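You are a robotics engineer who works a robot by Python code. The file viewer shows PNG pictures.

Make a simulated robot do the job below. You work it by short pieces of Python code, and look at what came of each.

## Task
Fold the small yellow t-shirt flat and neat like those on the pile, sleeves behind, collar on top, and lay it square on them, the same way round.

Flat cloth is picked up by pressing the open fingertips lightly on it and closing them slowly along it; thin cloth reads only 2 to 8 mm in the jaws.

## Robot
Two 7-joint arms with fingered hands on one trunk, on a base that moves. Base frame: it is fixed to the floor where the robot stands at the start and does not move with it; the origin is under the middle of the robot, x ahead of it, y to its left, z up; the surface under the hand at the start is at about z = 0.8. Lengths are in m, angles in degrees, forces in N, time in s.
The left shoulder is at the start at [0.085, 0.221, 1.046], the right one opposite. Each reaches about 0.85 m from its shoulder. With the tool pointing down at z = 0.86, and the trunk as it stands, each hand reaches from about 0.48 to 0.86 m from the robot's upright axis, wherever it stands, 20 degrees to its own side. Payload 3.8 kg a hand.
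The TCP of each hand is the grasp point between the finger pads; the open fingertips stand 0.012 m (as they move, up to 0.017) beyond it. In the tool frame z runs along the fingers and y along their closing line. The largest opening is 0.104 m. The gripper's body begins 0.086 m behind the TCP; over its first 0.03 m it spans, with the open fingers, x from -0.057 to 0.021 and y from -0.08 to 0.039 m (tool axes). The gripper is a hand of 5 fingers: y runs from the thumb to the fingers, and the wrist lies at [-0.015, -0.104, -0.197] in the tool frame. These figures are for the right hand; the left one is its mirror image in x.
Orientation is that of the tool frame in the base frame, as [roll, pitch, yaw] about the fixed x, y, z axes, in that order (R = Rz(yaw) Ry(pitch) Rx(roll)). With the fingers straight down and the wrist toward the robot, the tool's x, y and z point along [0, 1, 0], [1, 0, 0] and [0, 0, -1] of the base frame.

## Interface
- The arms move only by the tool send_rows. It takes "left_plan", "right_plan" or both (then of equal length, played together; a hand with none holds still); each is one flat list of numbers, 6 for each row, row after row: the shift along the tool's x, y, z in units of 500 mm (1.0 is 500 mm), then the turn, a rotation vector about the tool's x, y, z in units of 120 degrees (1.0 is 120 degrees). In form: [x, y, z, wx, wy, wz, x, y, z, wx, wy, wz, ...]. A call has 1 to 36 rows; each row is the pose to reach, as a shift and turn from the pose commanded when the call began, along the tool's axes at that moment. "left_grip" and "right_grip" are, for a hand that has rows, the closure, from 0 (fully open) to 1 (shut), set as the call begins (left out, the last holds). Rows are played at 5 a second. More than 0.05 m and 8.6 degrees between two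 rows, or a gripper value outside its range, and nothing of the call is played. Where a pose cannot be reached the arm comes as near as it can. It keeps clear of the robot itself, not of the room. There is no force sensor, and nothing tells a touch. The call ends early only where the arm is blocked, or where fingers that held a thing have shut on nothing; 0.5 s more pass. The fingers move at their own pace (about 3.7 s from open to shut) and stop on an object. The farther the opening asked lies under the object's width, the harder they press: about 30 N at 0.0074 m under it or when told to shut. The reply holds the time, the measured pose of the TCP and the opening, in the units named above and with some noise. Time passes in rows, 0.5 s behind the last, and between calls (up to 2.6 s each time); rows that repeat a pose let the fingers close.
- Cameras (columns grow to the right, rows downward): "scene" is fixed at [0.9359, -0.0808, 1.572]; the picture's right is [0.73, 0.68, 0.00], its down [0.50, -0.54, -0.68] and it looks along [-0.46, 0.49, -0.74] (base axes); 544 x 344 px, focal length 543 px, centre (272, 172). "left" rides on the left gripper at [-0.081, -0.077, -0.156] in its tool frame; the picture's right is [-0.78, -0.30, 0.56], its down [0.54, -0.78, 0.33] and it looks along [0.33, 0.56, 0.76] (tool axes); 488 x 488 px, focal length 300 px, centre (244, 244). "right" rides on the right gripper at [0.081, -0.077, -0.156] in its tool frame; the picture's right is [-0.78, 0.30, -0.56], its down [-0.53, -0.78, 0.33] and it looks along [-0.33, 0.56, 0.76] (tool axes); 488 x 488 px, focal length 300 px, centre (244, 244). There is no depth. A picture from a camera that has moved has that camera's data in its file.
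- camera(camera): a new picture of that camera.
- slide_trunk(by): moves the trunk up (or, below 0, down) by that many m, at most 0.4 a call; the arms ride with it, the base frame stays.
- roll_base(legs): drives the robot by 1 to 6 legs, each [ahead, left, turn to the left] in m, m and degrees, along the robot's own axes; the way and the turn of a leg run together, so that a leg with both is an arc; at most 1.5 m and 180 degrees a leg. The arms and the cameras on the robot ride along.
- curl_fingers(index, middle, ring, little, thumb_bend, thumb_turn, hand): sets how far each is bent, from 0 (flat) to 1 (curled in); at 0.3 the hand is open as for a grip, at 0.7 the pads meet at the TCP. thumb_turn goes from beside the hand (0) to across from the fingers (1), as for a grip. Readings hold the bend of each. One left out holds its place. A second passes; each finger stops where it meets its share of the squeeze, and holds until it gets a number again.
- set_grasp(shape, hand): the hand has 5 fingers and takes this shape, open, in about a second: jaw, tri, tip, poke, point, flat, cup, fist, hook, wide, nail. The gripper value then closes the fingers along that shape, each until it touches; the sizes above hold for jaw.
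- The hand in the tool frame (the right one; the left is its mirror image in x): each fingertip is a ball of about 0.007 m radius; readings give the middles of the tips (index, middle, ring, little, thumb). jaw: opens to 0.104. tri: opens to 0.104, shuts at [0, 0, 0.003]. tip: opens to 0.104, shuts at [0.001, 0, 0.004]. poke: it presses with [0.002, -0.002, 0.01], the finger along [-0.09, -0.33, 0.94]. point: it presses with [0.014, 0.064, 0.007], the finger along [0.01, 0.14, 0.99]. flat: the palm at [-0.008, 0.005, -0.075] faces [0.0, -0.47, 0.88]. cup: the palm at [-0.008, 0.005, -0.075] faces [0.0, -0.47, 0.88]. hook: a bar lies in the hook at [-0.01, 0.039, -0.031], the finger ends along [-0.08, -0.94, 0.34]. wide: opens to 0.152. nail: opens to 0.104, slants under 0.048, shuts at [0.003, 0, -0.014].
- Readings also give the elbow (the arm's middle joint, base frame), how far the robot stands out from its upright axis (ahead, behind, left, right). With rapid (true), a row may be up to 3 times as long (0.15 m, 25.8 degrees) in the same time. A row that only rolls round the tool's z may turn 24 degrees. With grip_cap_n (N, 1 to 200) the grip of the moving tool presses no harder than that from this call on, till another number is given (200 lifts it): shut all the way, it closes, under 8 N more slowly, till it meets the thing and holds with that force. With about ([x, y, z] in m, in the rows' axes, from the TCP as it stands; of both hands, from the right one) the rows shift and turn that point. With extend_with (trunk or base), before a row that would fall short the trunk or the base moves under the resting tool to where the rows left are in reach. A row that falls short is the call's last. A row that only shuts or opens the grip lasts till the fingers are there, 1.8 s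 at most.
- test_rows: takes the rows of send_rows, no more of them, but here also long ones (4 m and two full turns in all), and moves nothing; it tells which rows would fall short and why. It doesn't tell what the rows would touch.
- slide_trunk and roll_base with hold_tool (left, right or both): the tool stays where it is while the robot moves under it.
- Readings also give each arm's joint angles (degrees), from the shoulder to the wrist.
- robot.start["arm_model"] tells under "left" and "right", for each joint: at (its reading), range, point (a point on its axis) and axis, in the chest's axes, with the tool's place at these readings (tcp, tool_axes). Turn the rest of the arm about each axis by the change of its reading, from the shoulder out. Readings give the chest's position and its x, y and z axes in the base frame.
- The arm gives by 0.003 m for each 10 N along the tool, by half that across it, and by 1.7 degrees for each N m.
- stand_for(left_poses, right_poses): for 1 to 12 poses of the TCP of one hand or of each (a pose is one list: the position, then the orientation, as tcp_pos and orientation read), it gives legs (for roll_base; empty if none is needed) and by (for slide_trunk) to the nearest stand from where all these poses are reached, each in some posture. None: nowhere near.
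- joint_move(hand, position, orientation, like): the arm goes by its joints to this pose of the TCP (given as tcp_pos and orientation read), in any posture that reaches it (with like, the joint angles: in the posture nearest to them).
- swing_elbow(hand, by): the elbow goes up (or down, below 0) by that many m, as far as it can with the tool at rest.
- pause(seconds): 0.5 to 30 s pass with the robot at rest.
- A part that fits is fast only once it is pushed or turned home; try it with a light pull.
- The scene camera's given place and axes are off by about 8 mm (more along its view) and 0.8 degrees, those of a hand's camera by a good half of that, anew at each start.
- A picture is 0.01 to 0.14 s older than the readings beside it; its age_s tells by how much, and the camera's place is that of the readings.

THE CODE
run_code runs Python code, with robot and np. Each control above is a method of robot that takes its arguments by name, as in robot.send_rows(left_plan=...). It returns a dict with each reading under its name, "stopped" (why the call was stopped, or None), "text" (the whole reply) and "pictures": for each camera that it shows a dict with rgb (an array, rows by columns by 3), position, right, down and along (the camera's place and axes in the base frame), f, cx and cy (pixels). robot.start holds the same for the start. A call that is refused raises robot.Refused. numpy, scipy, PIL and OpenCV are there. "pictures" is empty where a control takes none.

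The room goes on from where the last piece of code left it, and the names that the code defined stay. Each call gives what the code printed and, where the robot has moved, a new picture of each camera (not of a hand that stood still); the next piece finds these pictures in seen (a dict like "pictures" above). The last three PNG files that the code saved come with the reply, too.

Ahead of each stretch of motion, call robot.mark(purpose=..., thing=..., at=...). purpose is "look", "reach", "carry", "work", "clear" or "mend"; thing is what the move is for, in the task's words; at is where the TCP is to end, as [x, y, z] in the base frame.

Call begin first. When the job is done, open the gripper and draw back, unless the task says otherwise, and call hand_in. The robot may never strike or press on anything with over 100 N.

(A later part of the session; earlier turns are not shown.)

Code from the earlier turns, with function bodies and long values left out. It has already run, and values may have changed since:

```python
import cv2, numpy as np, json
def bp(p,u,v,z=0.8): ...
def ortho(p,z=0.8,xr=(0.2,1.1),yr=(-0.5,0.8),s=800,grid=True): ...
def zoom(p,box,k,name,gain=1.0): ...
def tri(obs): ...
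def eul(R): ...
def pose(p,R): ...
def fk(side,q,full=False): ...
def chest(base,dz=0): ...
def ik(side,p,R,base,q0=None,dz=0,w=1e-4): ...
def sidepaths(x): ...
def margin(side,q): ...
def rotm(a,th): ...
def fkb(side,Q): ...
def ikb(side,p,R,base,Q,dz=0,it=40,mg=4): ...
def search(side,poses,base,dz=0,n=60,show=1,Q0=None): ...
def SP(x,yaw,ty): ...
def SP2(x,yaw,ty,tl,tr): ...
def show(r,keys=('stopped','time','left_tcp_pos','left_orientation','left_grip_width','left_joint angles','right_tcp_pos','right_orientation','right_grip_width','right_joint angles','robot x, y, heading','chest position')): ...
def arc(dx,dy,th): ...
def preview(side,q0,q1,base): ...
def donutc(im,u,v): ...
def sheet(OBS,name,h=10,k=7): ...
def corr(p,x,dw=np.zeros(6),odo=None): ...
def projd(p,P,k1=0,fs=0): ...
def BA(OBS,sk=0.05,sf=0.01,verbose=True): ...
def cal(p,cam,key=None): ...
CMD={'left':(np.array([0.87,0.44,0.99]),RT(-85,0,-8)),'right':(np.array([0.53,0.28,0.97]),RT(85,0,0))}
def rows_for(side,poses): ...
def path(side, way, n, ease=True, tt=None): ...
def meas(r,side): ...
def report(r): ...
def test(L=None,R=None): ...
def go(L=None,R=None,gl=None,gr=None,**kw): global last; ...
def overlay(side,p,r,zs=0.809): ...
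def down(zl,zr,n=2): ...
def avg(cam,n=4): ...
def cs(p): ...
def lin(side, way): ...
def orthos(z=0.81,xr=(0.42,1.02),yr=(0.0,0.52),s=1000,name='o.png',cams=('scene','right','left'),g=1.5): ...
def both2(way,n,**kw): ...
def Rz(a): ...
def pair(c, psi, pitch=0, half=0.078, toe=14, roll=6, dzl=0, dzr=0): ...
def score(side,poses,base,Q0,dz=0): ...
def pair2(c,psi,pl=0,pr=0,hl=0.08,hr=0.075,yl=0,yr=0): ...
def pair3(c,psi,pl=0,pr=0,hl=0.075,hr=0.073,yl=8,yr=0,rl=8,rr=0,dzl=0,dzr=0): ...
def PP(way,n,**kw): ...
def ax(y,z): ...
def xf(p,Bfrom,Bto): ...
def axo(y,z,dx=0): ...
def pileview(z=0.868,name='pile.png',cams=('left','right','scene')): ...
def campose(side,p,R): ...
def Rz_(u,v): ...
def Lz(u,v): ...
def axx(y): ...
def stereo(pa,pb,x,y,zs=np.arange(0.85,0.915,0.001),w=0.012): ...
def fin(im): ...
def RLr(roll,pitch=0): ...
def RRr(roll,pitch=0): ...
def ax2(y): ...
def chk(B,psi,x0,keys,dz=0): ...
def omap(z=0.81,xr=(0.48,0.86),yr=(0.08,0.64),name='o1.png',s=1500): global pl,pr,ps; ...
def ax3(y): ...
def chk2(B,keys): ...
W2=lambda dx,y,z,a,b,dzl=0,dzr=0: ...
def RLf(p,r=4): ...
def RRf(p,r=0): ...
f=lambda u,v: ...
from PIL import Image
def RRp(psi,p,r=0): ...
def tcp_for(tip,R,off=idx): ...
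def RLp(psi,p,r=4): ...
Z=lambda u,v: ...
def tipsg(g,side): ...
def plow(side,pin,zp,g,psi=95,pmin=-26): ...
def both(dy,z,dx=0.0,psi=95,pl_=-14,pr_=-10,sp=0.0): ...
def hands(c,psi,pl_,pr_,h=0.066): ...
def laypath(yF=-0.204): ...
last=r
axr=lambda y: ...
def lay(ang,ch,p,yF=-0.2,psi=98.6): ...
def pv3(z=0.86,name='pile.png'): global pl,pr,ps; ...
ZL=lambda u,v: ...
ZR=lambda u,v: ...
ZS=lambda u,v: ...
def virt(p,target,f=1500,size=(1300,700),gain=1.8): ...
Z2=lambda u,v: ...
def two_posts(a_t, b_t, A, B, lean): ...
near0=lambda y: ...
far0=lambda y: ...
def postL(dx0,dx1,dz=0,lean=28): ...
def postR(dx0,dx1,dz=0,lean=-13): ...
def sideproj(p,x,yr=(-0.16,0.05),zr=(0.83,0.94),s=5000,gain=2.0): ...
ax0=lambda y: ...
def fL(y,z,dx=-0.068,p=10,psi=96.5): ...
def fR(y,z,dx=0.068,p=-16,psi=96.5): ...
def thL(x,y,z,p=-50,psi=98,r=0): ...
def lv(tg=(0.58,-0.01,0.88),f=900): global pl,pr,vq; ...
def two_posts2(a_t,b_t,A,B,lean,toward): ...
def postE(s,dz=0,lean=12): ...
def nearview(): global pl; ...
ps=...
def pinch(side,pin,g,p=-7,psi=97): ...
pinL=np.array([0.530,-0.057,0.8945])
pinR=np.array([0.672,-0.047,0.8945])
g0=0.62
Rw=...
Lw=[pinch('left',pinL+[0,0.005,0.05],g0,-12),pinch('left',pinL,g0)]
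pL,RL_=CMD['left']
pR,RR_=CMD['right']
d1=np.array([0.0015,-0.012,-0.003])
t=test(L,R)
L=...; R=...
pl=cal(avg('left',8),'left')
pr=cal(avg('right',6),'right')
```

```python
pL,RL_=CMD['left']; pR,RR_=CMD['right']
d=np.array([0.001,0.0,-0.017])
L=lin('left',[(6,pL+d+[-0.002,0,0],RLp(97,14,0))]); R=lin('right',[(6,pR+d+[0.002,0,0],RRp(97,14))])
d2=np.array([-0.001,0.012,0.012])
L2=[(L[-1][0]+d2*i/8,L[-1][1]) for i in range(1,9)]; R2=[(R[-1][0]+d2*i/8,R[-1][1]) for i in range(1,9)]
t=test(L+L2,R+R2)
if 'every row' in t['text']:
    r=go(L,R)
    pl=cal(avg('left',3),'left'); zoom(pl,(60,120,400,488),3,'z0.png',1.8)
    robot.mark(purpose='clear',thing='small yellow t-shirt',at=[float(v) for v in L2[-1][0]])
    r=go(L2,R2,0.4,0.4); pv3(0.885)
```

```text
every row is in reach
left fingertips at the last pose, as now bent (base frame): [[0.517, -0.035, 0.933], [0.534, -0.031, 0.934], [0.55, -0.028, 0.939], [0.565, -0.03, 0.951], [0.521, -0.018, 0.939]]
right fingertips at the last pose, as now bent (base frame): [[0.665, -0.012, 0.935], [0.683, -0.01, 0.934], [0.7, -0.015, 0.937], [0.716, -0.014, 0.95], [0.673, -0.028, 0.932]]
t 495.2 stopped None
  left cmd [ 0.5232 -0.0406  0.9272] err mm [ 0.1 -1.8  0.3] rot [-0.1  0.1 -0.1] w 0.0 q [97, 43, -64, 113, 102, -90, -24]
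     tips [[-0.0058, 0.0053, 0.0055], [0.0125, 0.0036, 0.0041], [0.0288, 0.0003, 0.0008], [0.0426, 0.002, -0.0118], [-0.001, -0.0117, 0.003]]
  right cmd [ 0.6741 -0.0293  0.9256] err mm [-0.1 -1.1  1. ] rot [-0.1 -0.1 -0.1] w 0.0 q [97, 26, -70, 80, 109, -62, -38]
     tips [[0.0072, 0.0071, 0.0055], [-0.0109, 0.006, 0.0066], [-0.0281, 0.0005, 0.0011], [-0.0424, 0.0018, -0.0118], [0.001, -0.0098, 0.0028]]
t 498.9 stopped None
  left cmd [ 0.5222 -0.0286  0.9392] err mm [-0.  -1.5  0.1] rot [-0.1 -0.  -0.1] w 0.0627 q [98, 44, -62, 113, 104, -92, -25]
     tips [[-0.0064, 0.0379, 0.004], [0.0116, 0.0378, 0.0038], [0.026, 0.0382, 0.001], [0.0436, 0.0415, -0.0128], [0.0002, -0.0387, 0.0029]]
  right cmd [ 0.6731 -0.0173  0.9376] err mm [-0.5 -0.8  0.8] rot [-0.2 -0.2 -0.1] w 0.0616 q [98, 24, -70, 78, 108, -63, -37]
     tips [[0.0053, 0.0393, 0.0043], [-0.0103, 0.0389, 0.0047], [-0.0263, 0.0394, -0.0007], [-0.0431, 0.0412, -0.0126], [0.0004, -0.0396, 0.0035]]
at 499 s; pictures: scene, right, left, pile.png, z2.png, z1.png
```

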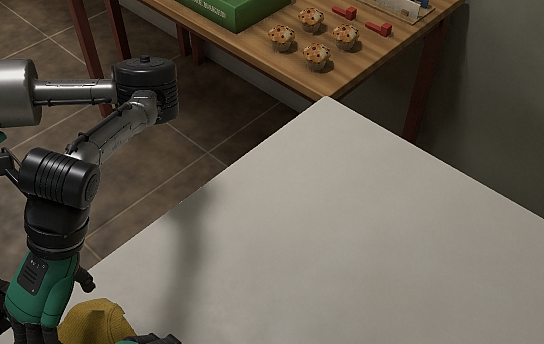

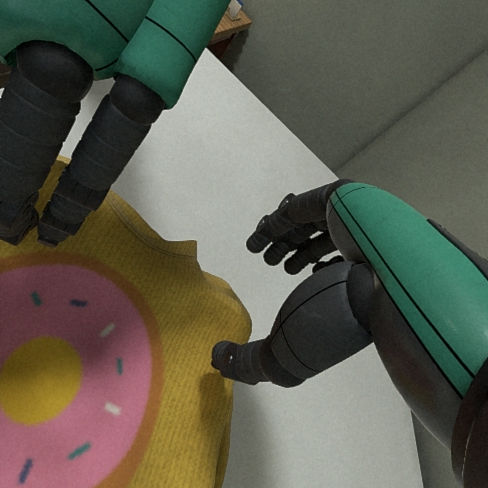

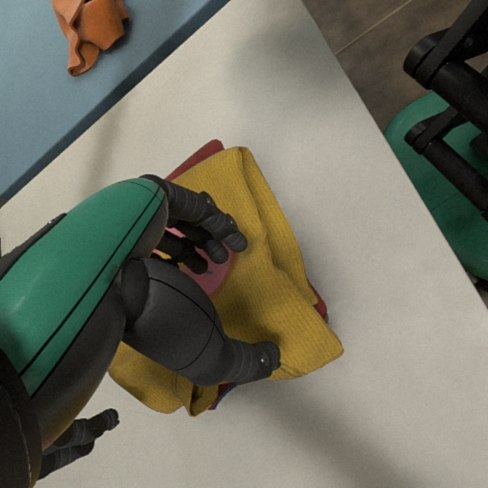

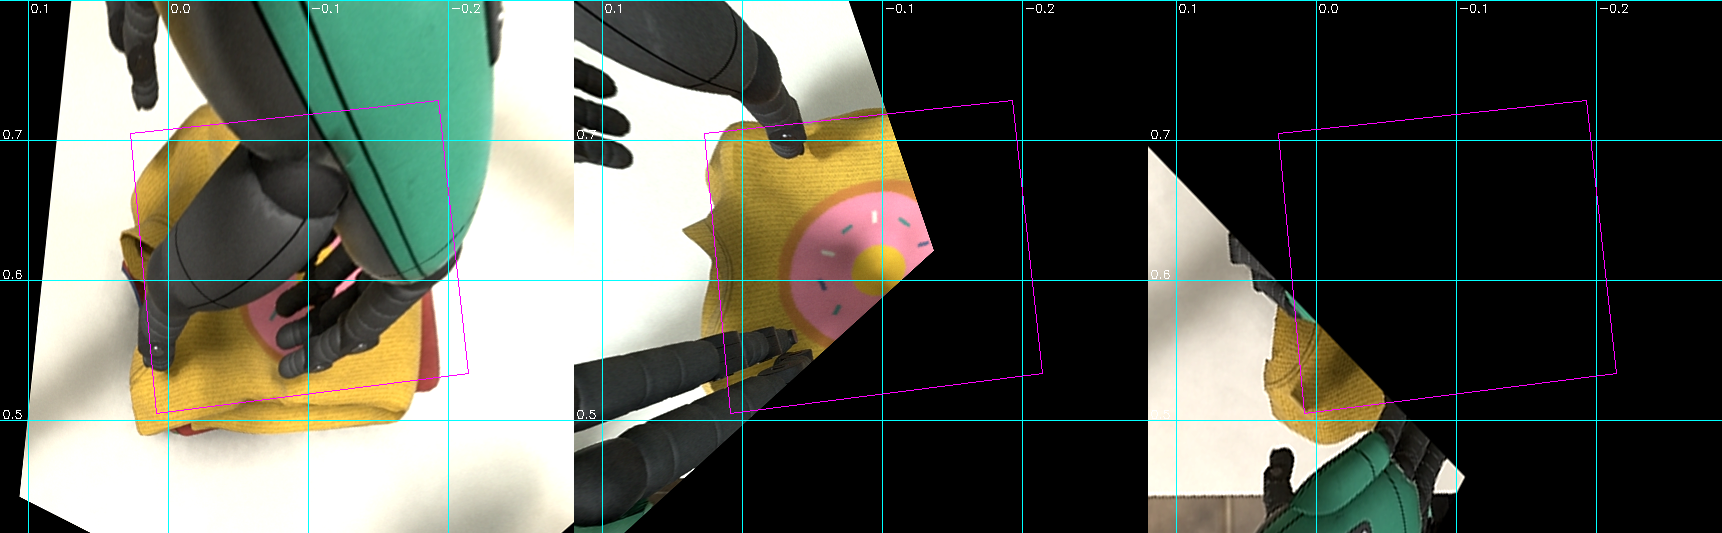

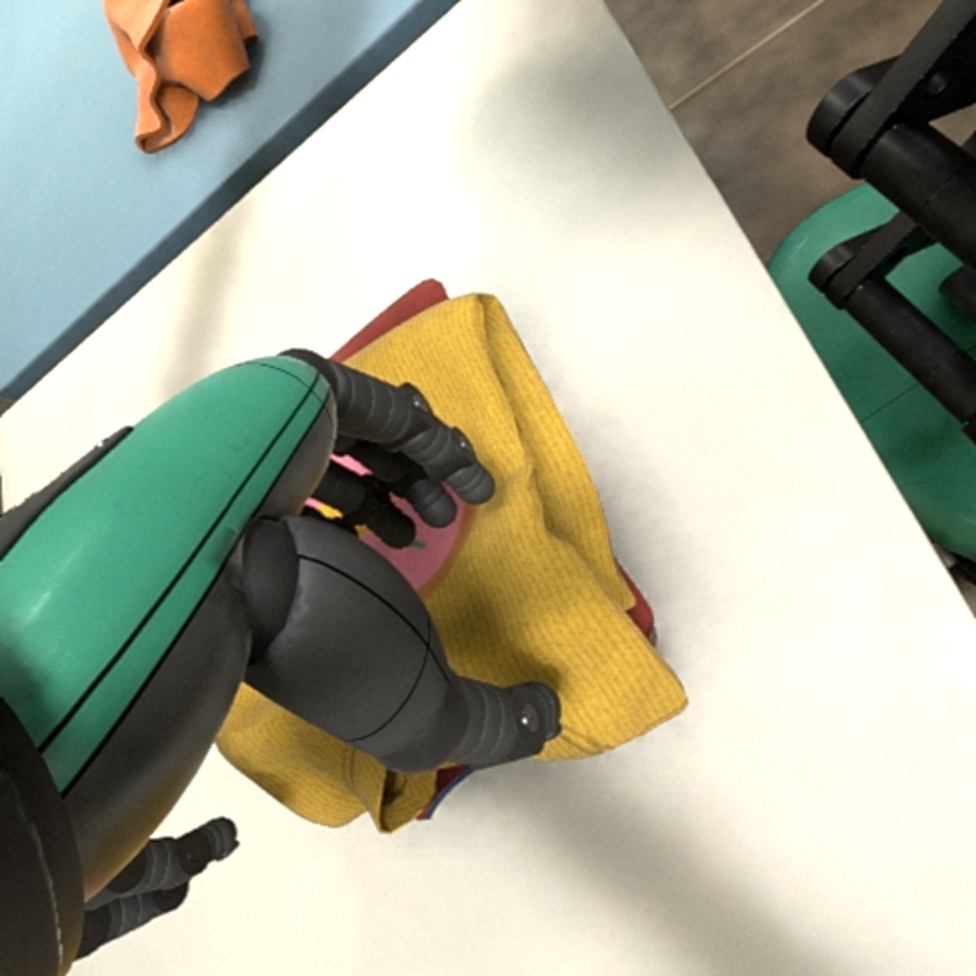

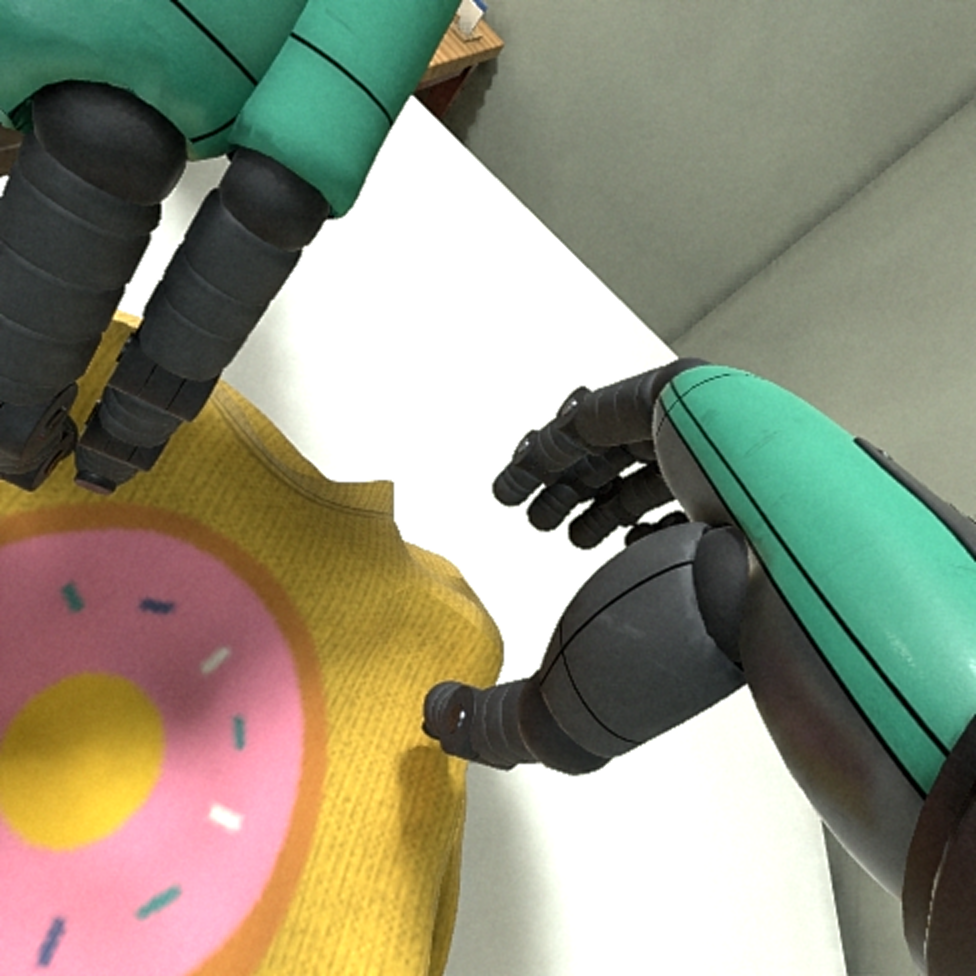

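```python
pL,RL_=CMD['left']; pR,RR_=CMD['right']
L=path('left',[((0.53,0.04,0.965),RLp(99,-2,0)),((0.56,0.12,0.945),RLp(104,-20,0)),((0.585,0.15,0.895),RLp(108,-36,0))],15)
R=path('right',[((0.68,-0.06,0.99),RRp(97,6)),((0.69,-0.15,1.03),RRp(97,-5))],15)
t=test(L,R)
def topview(z=0.89):
    global pr
    pr=cal(avg('right',8),'right')
    im=np.clip(ortho(pr,z,(0.46,0.78),(-0.25,0.08),2800)*1.7,0,255).astype(np.uint8)
    q=np.array([(0.705,0.027),(0.728,-0.193),(0.533,-0.215),(0.505,0.008)]); cv2.polylines(im,[np.c_[(0.08-q[:,1])*2800,(0.78-q[:,0])*2800].astype(np.int32)],True,(255,0,255),1)
    Image.fromarray(im).save('pile.png')
if 'every row' in t['text']:
    robot.mark(purpose='reach',thing='small yellow t-shirt (fold end)',at=[0.62,-0.16,0.89])
    r=go(L,R); topview()
    pl=cal(avg('left',8),'left'); vq=virt(pl,(0.60,0.0,0.865)); Image.fromarray(vq['rgb']).save('v1.png')
```

```text
every row is in reach
left fingertips at the last pose, as now bent (base frame): [[0.59, 0.115, 0.914], [0.606, 0.12, 0.914], [0.621, 0.127, 0.917], [0.634, 0.137, 0.93], [0.576, 0.177, 0.87]]
right fingertips at the last pose, as now bent (base frame): [[0.68, -0.114, 1.023], [0.696, -0.112, 1.023], [0.712, -0.109, 1.027], [0.727, -0.104, 1.04], [0.694, -0.19, 1.031]]
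t 502.3 stopped None
  left cmd [0.585 0.15  0.895] err mm [ 0.8 -1.4 -0.1] rot [ 0.  -0.1  0.1] w 0.0627 q [65, 67, -46, 85, 146, -75, -80]
     tips [[-0.0064, 0.0379, 0.004], [0.0116, 0.0378, 0.0038], [0.026, 0.0382, 0.001], [0.0436, 0.0415, -0.0128], [0.0002, -0.0387, 0.0029]]
  right cmd [ 0.69 -0.15  1.03] err mm [-0.2 -0.7  1. ] rot [ 0.4 -0.1 -0.3] w 0.0616 q [115, 31, -71, 74, 111, -89, -36]
     tips [[0.0053, 0.0393, 0.0043], [-0.0103, 0.0389, 0.0047], [-0.0263, 0.0394, -0.0007], [-0.0431, 0.0412, -0.0126], [0.0004, -0.0396, 0.0035]]
at 502 s; pictures: scene, right, left, pile.png, v1.png
```

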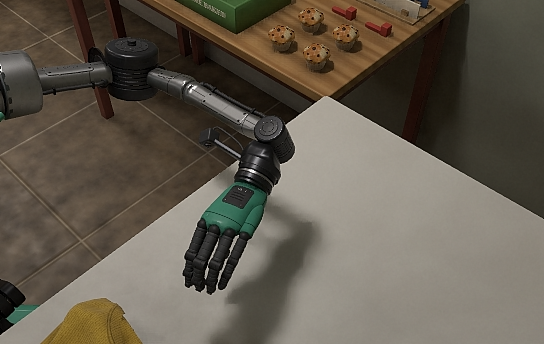

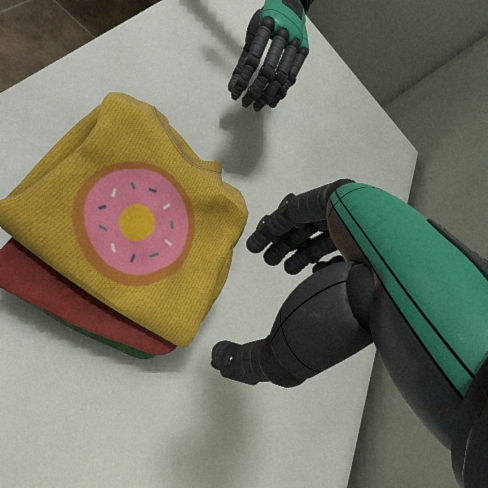

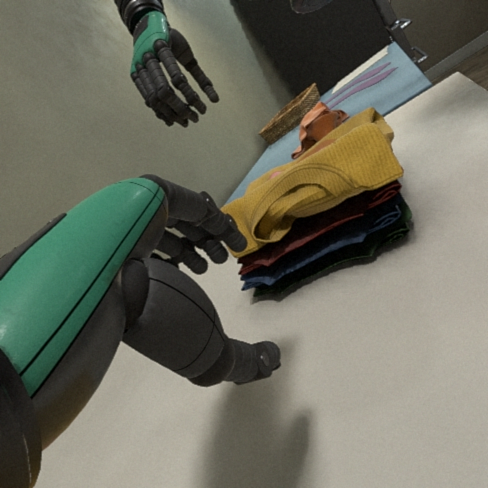

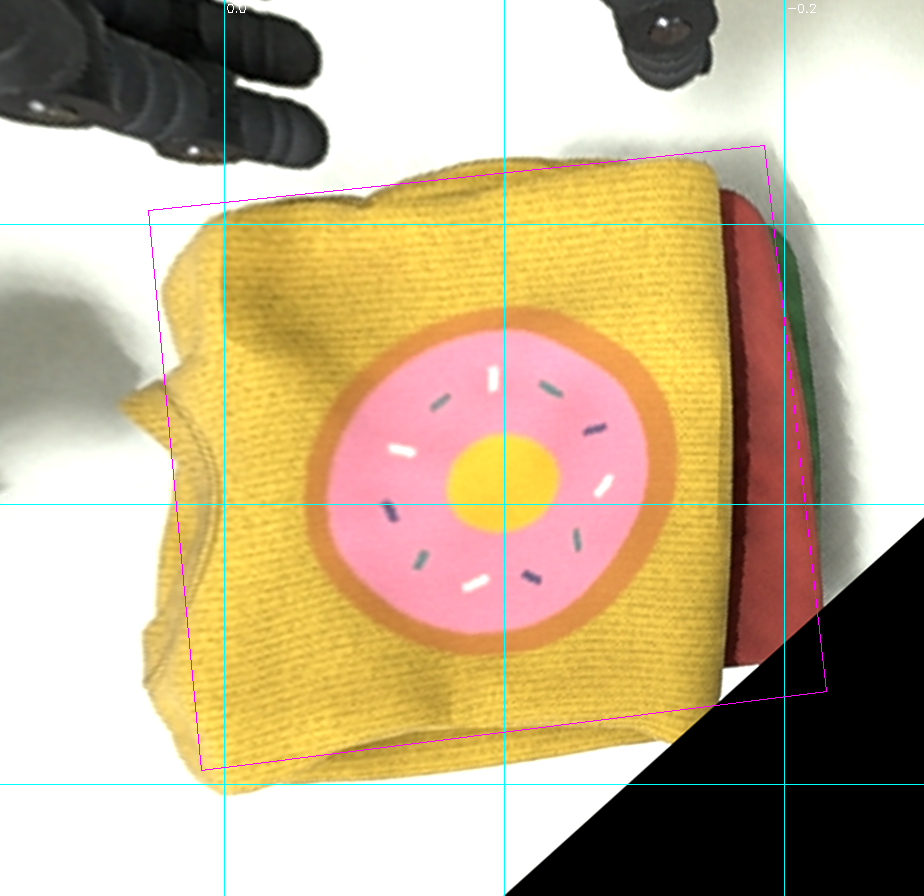

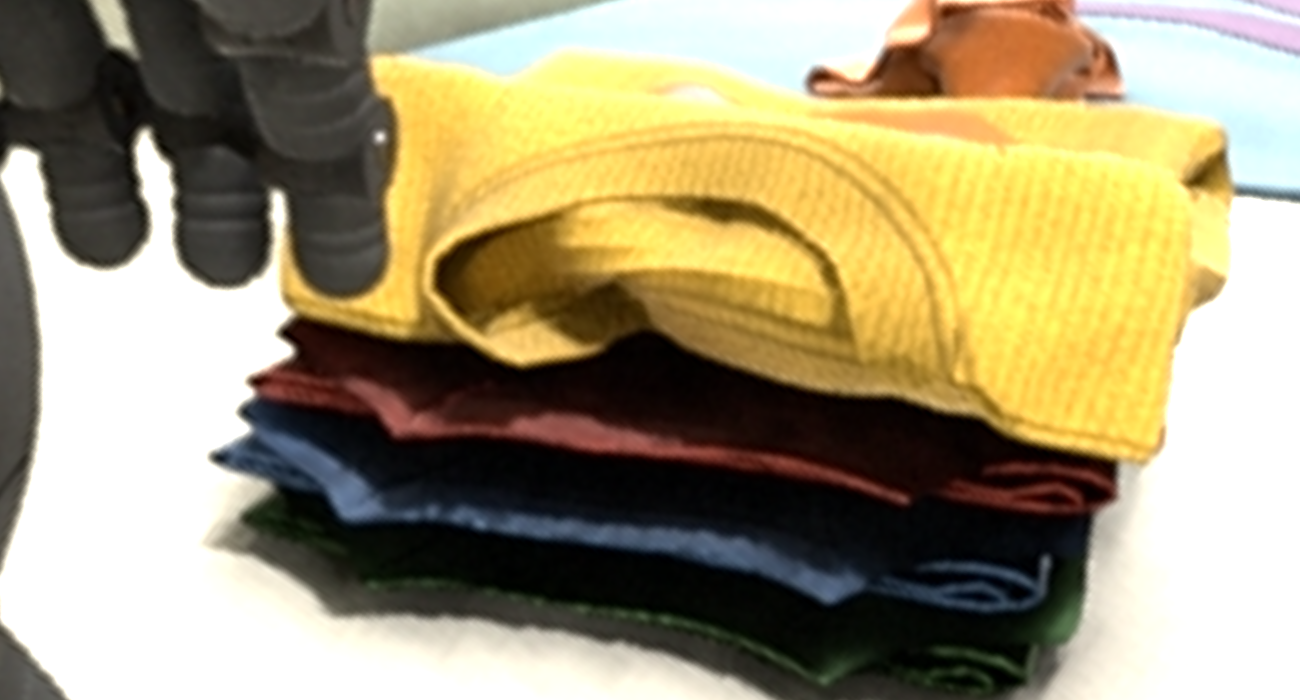

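```python
def pinchF(fing,g,p=5,psi=92):
    f,th=tipsg(g,'right'); Rm=RRp(psi,p,0); return np.array(fing,float)-Rm@f,Rm
g0=0.72; fg=np.array([0.602,-0.151,0.8845])
R=path('right',[pinchF(fg+[0.015,-0.002,0.06],g0,2,94),pinchF(fg+[0,0,0.02],g0),pinchF(fg,g0)],13)
t=test(None,R)
if 'every row' in t['text']:
    r=go(None,R,None,g0)
    pr=cal(avg('right',4),'right'); zoom(pr,(0,0,488,488),2,'z1.png',1.7)
```

```text
every row is in reach
right fingertips at the last pose, as now bent (base frame): [[0.593, -0.135, 0.886], [0.609, -0.134, 0.886], [0.625, -0.134, 0.89], [0.641, -0.133, 0.903], [0.601, -0.212, 0.881]]
t 505.2 stopped None
  left cmd [0.585 0.15  0.895] err mm [ 0.4 -1.6 -0.1] rot [ 0.1 -0.1  0.1] w 0.0627 q [65, 67, -46, 85, 146, -75, -80]
     tips [[-0.0064, 0.0379, 0.004], [0.0116, 0.0378, 0.0038], [0.026, 0.0382, 0.001], [0.0436, 0.0415, -0.0128], [0.0002, -0.0387, 0.0029]]
  right cmd [ 0.5998 -0.1728  0.8866] err mm [-0.2 -1.   0.3] rot [-0.1 -0.1 -0. ] w 0.0302 q [95, 56, -73, 114, 105, -62, -26]
     tips [[0.0059, 0.0227, 0.004], [-0.0112, 0.0215, 0.0041], [-0.027, 0.0219, 0.0001], [-0.0425, 0.0241, -0.0112], [-0.0002, -0.0219, 0.0036]]
at 506 s; pictures: scene, right, z1.png
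```

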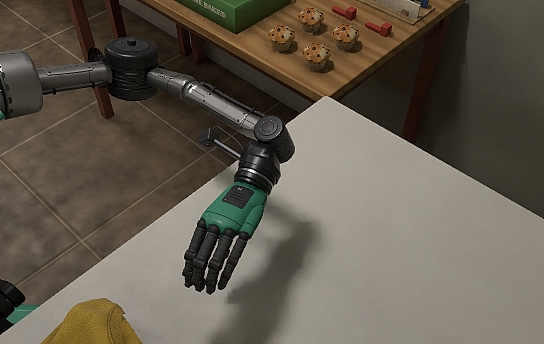

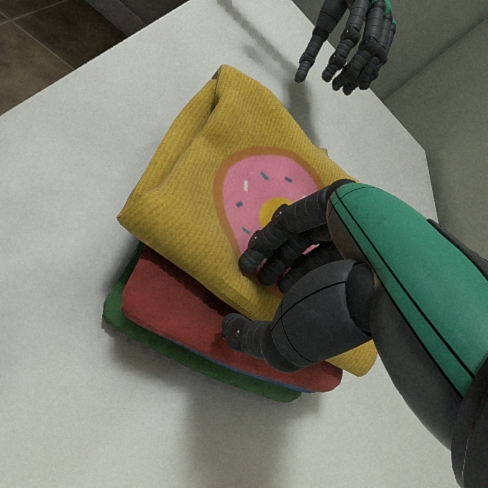

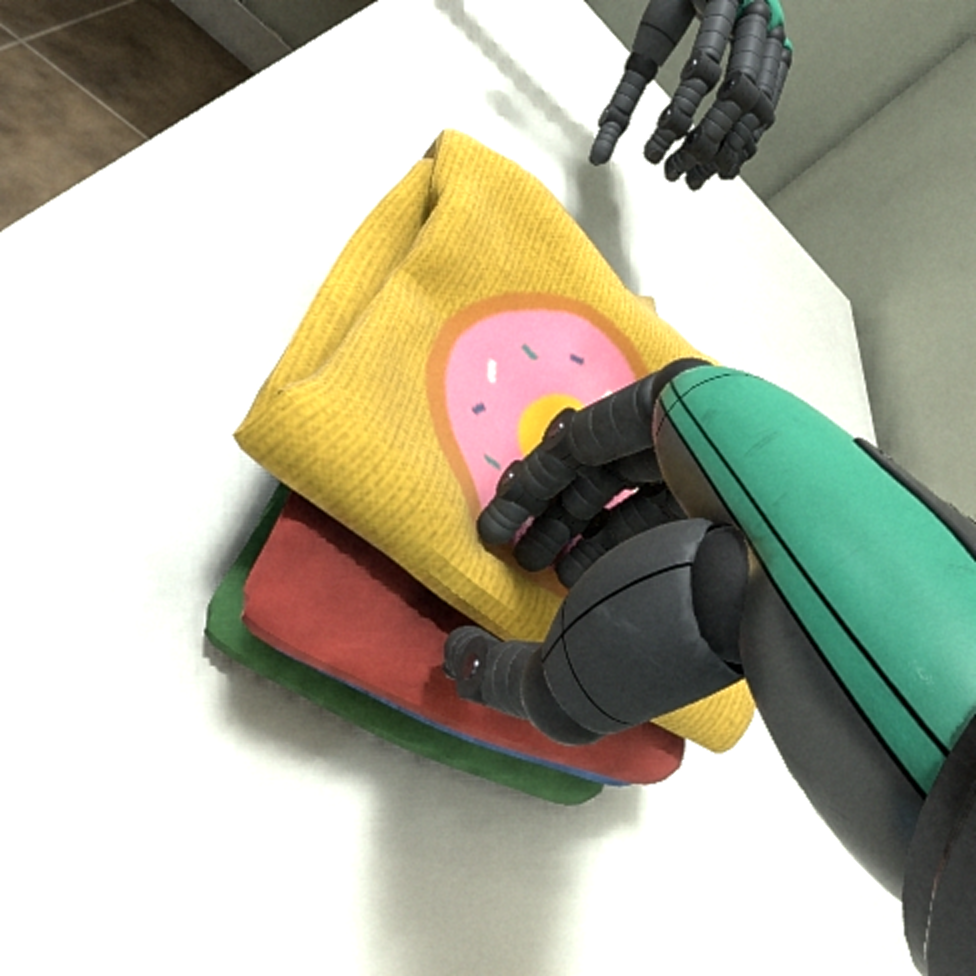

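```python
pR,RR_=CMD['right']
p1=pR+[0,0.005,0.0005]
R=lin('right',[(4,p1,RR_),(2,p1,RR_)])
R2=[(p1+np.array([0.007*s,-0.030*s,0.008*min(1,3*s)]),RRp(92+5*s,5,0)) for s in np.arange(1,11)/10]
t=test(None,R+R2)
if 'every row' in t['text']:
    robot.mark(purpose='work',thing='small yellow t-shirt (draw it flat and square on the pile)',at=[float(v) for v in R2[-1][0]])
    r=go(None,R,None,1.0); r=go(None,R2)
    topview(0.885); zoom(pr,(0,0,488,488),2,'z1.png',1.7)
    pl=cal(avg('left',8),'left'); vq=virt(pl,(0.60,0.0,0.865)); Image.fromarray(vq['rgb']).save('v1.png')
```

```text
every row is in reach
right fingertips at the last pose, as now bent (base frame): [[0.598, -0.177, 0.893], [0.615, -0.176, 0.893], [0.631, -0.174, 0.897], [0.646, -0.171, 0.91], [0.609, -0.22, 0.891]]
t 507.5 stopped None
  left cmd [0.585 0.15  0.895] err mm [ 0.5 -1.4  0.1] rot [ 0.1 -0.1  0. ] w 0.0627 q [65, 67, -46, 85, 146, -75, -80]
     tips [[-0.0064, 0.0379, 0.004], [0.0116, 0.0378, 0.0038], [0.026, 0.0382, 0.001], [0.0436, 0.0415, -0.0128], [0.0002, -0.0387, 0.0029]]
  right cmd [ 0.5998 -0.1678  0.8871] err mm [-0.4 -0.6  0.9] rot [-0.1 -0.2 -0. ] w 0.0 q [95, 55, -73, 114, 105, -61, -26]
     tips [[0.0062, 0.0074, 0.0052], [-0.0117, 0.0019, 0.0047], [-0.0277, -0.0002, 0.0005], [-0.0426, 0.0021, -0.0121], [-0.0004, -0.0074, 0.0043]]
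t 510.1 stopped None
  left cmd [0.585 0.15  0.895] err mm [ 0.6 -1.6  0.1] rot [ 0.1 -0.1  0. ] w 0.0627 q [65, 67, -46, 85, 146, -75, -80]
     tips [[-0.0064, 0.0379, 0.004], [0.0116, 0.0378, 0.0038], [0.026, 0.0382, 0.001], [0.0436, 0.0415, -0.0128], [0.0002, -0.0387, 0.0029]]
  right cmd [ 0.6068 -0.1978  0.8951] err mm [-0.9 -0.3  0.3] rot [ 0.1 -0.2 -0.2] w 0.0 q [94, 58, -70, 111, 111, -66, -36]
     tips [[0.0069, 0.0045, 0.0041], [-0.0121, 0.0038, 0.0038], [-0.0266, 0.0029, 0.0004], [-0.0429, 0.0043, -0.0124], [-0.0011, -0.0033, 0.0018]]
at 510 s; pictures: scene, right, pile.png, z1.png, v1.png
```

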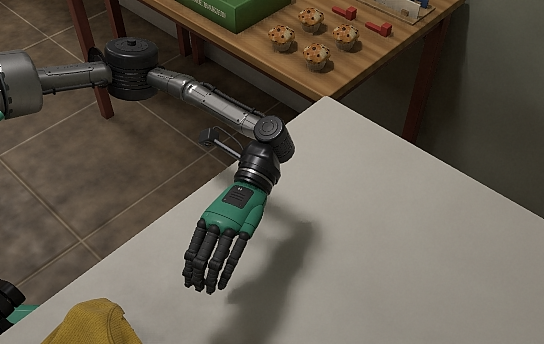

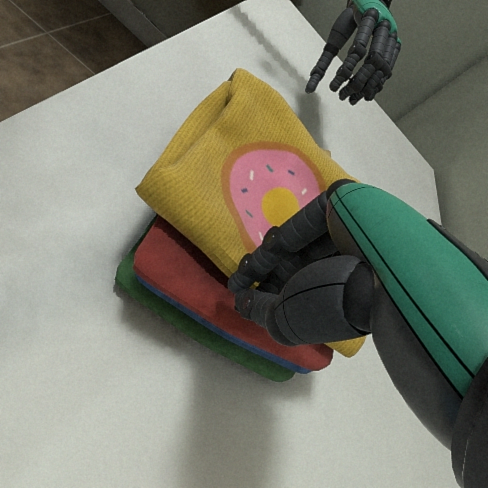

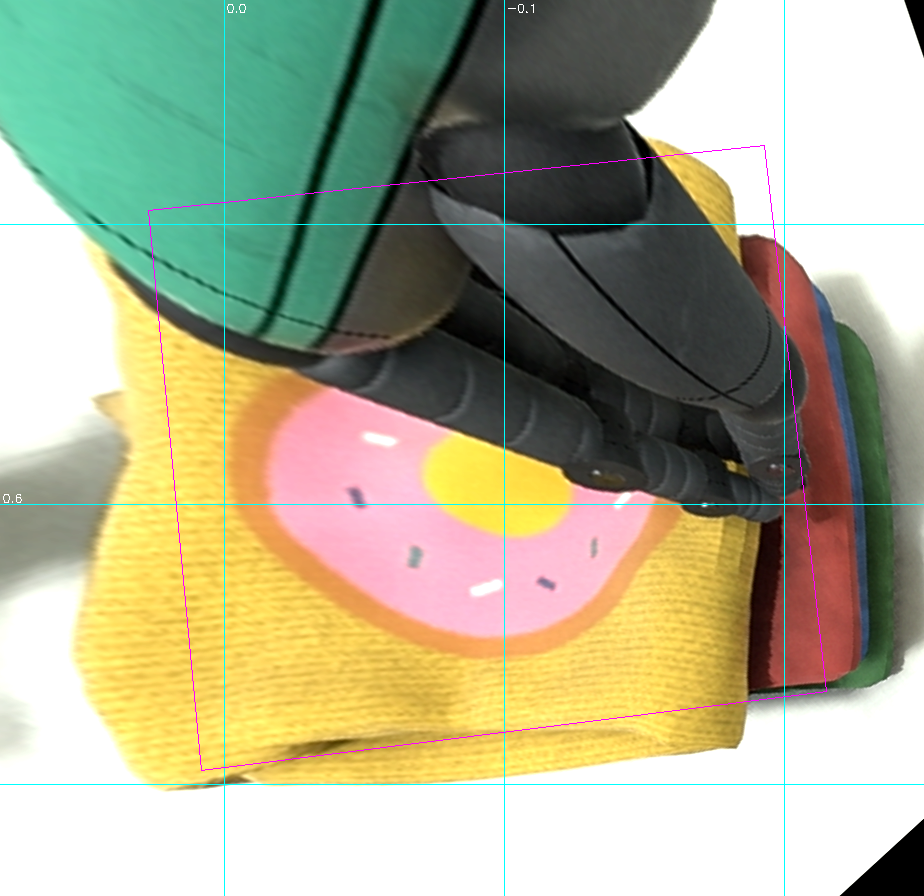

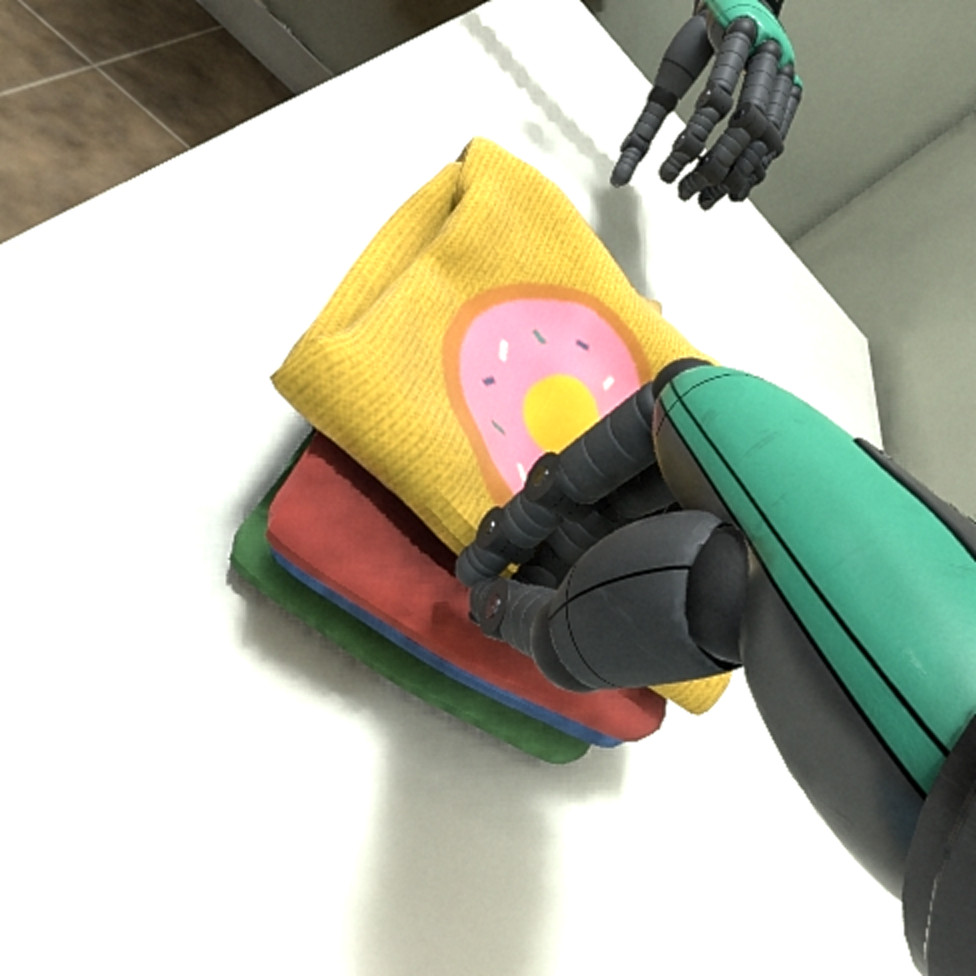

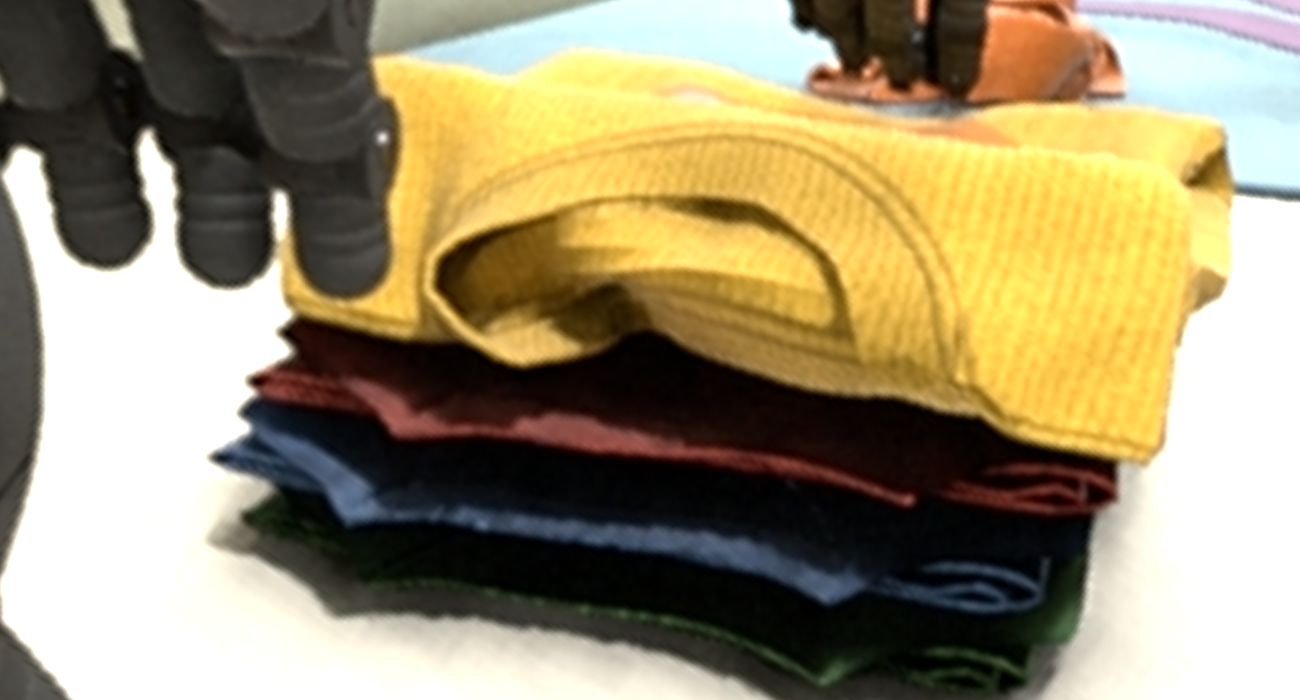

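```python
tL=np.array(last['left_fingertips'])
midR=np.array([-0.011,0.0382,0.004])
def gL(x,y,z,p=12,psi=94):
    Rm=RLp(psi,p,-3); return np.array([x,y,z])-Rm@tL[1],Rm
def gR(x,y,z,p=-10,psi=94):
    Rm=RRp(psi,p,0); return np.array([x,y,z])-Rm@midR,Rm
Lw=[((0.565,0.09,0.96),RLp(103,-20,0)),((0.545,-0.04,0.965),RLp(96,3,0)),gL(0.553,-0.143,0.915),gL(0.553,-0.146,0.884)]
Rw=[((0.615,-0.198,0.925),RRp(96,2,0)),((0.675,-0.185,0.94),RRp(94,-8,0)),gR(0.690,-0.141,0.915),gR(0.690,-0.143,0.884)]
L=path('left',Lw,20,tt=[0,0.22,0.56,0.84,1]); R=path('right',Rw,20,tt=[0,0.2,0.56,0.84,1])
t=test(L,R)
if 'every row' in t['text']:
    robot.mark(purpose='reach',thing='small yellow t-shirt (fold end corners)',at=[float(v) for v in L[-1][0]])
    r=go(L,R,None,0.4); pv3(0.885)
```

```text
every row is in reach
left fingertips at the last pose, as now bent (base frame): [[0.535, -0.149, 0.885], [0.552, -0.148, 0.884], [0.569, -0.147, 0.886], [0.586, -0.152, 0.898], [0.536, -0.074, 0.901]]
right fingertips at the last pose, as now bent (base frame): [[0.674, -0.178, 0.89], [0.693, -0.179, 0.891], [0.708, -0.177, 0.895], [0.724, -0.172, 0.906], [0.683, -0.186, 0.894]]
t 515.3 stopped None
  left cmd [ 0.5391 -0.1108  0.8962] err mm [ 0.4 -1.5  0.2] rot [-0.1  0.2  0.1] w 0.0627 q [98, 32, -71, 106, 101, -84, -22]
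     tips [[-0.0064, 0.0379, 0.004], [0.0116, 0.0378, 0.0038], [0.026, 0.0382, 0.001], [0.0436, 0.0415, -0.0128], [0.0002, -0.0387, 0.0029]]
  right cmd [ 0.6816 -0.1806  0.8946] err mm [-0.2 -1.6  0.9] rot [ 0.1 -0.1 -0.2] w 0.0619 q [104, 41, -77, 89, 103, -79, -33]
     tips [[0.0062, 0.0393, 0.0032], [-0.0112, 0.0381, 0.0045], [-0.0282, 0.0396, 0.0003], [-0.0427, 0.0414, -0.0126], [-0.0006, -0.0399, 0.0021]]
at 515 s; pictures: scene, right, left, pile.png, z2.png, z1.png
```

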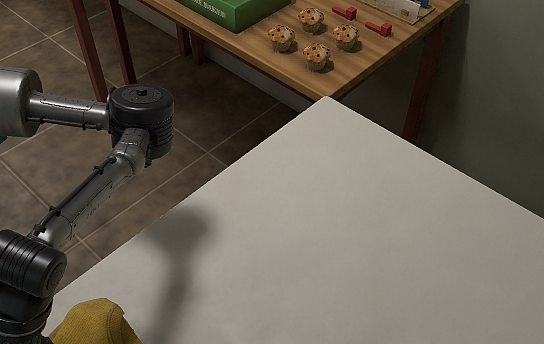

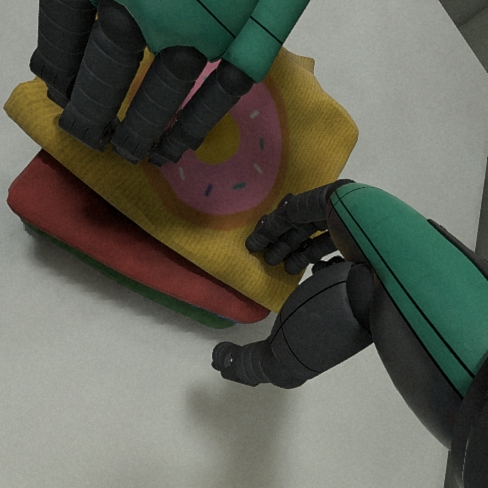

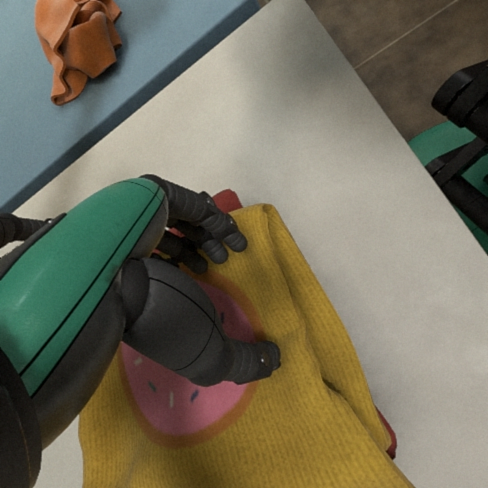

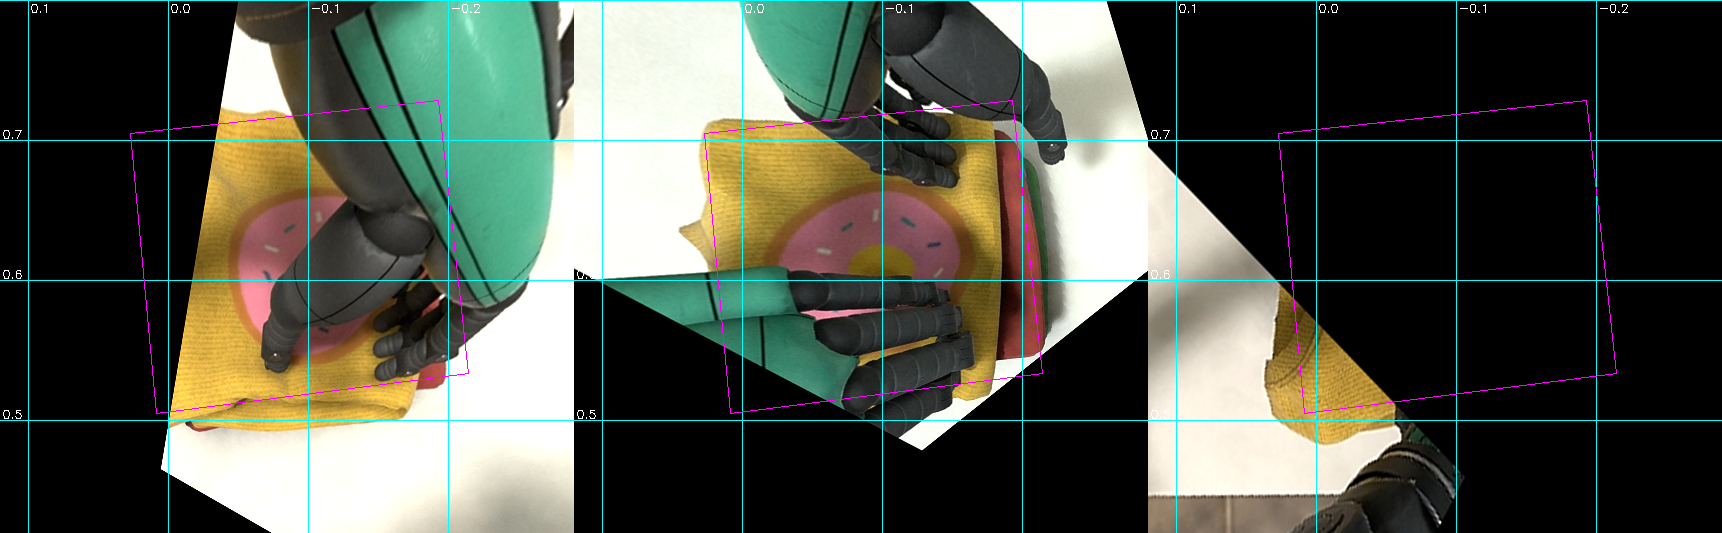

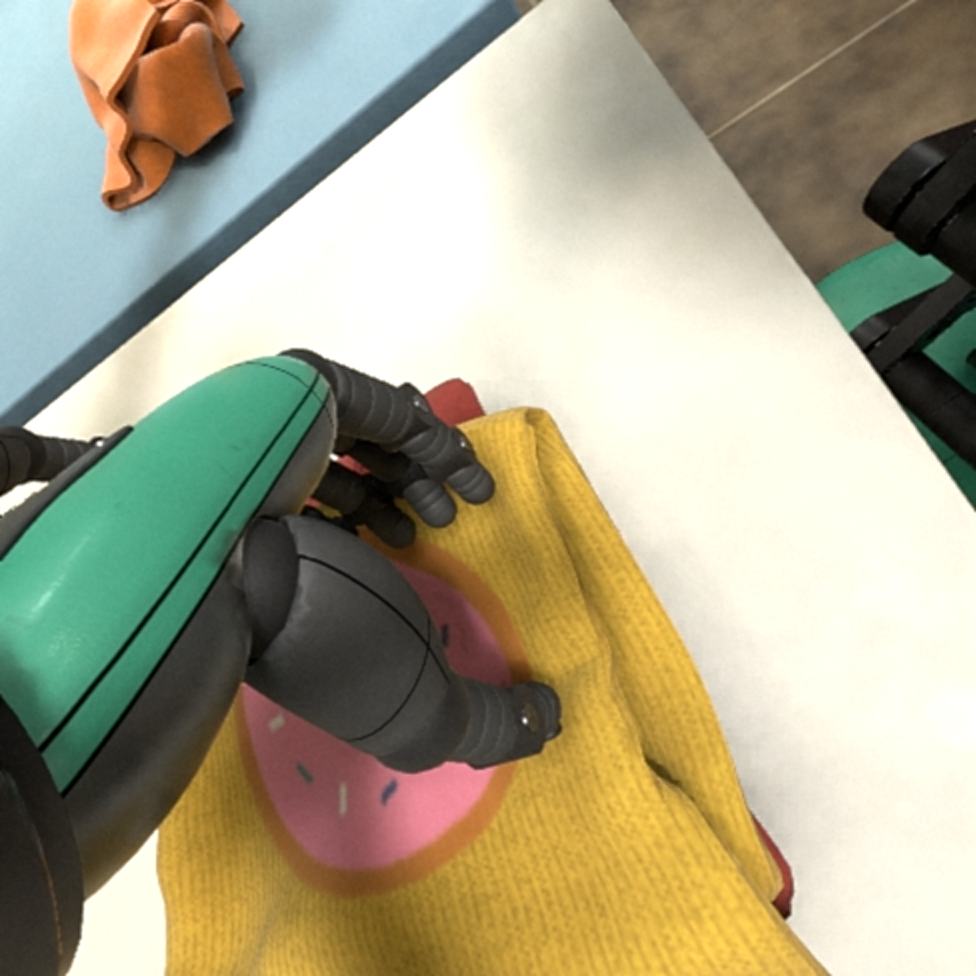

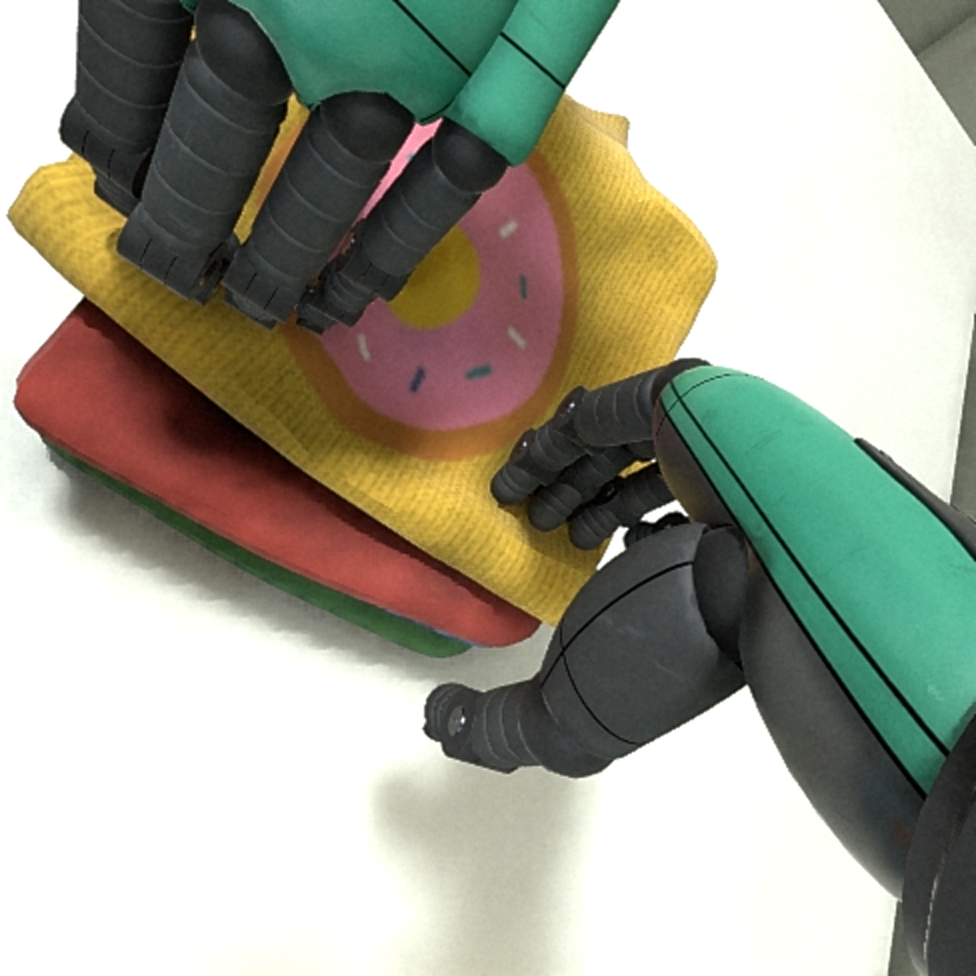

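```python
L=[gL(0.553,-0.146,0.882,14),gL(0.553,-0.147,0.8795,14)]+[gL(0.553+0.004*s,-0.147-0.022*s,0.8795,14) for s in np.arange(1,8)/7]
R=[gR(0.690,-0.143,0.882),gR(0.690,-0.144,0.8805)]+[gR(0.690+0.004*s,-0.144-0.015*s,0.8805) for s in np.arange(1,8)/7]
t=test(L,R)
if 'every row' in t['text']:
    robot.mark(purpose='work',thing='small yellow t-shirt (draw it flat and square on the pile)',at=[float(v) for v in L[-1][0]])
    r=go(L,R); pv3(0.885)
```

```text
every row is in reach
left fingertips at the last pose, as now bent (base frame): [[0.539, -0.172, 0.88], [0.556, -0.171, 0.879], [0.573, -0.17, 0.881], [0.59, -0.175, 0.893], [0.54, -0.097, 0.899]]
right fingertips at the last pose, as now bent (base frame): [[0.677, -0.161, 0.881], [0.694, -0.16, 0.881], [0.711, -0.158, 0.885], [0.725, -0.152, 0.896], [0.688, -0.238, 0.895]]
t 517.5 stopped None
  left cmd [ 0.5432 -0.1343  0.8929] err mm [-0.3 -1.1 -0.1] rot [-0.2 -0.   0.1] w 0.0627 q [99, 27, -73, 104, 99, -85, -20]
     tips [[-0.0064, 0.0379, 0.004], [0.0116, 0.0378, 0.0038], [0.026, 0.0382, 0.001], [0.0436, 0.0415, -0.0128], [0.0002, -0.0387, 0.0029]]
  right cmd [ 0.6856 -0.1966  0.8911] err mm [-0.5 -0.7  1.2] rot [ 0.2 -0.1 -0.2] w 0.0613 q [103, 43, -77, 90, 104, -79, -35]
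     tips [[0.0058, 0.038, 0.0036], [-0.0112, 0.0381, 0.0045], [-0.0282, 0.0396, 0.0003], [-0.0427, 0.0414, -0.0126], [-0.0006, -0.0399, 0.0021]]
at 522 s; pictures: scene, right, left, pile.png, z2.png, z1.png
```

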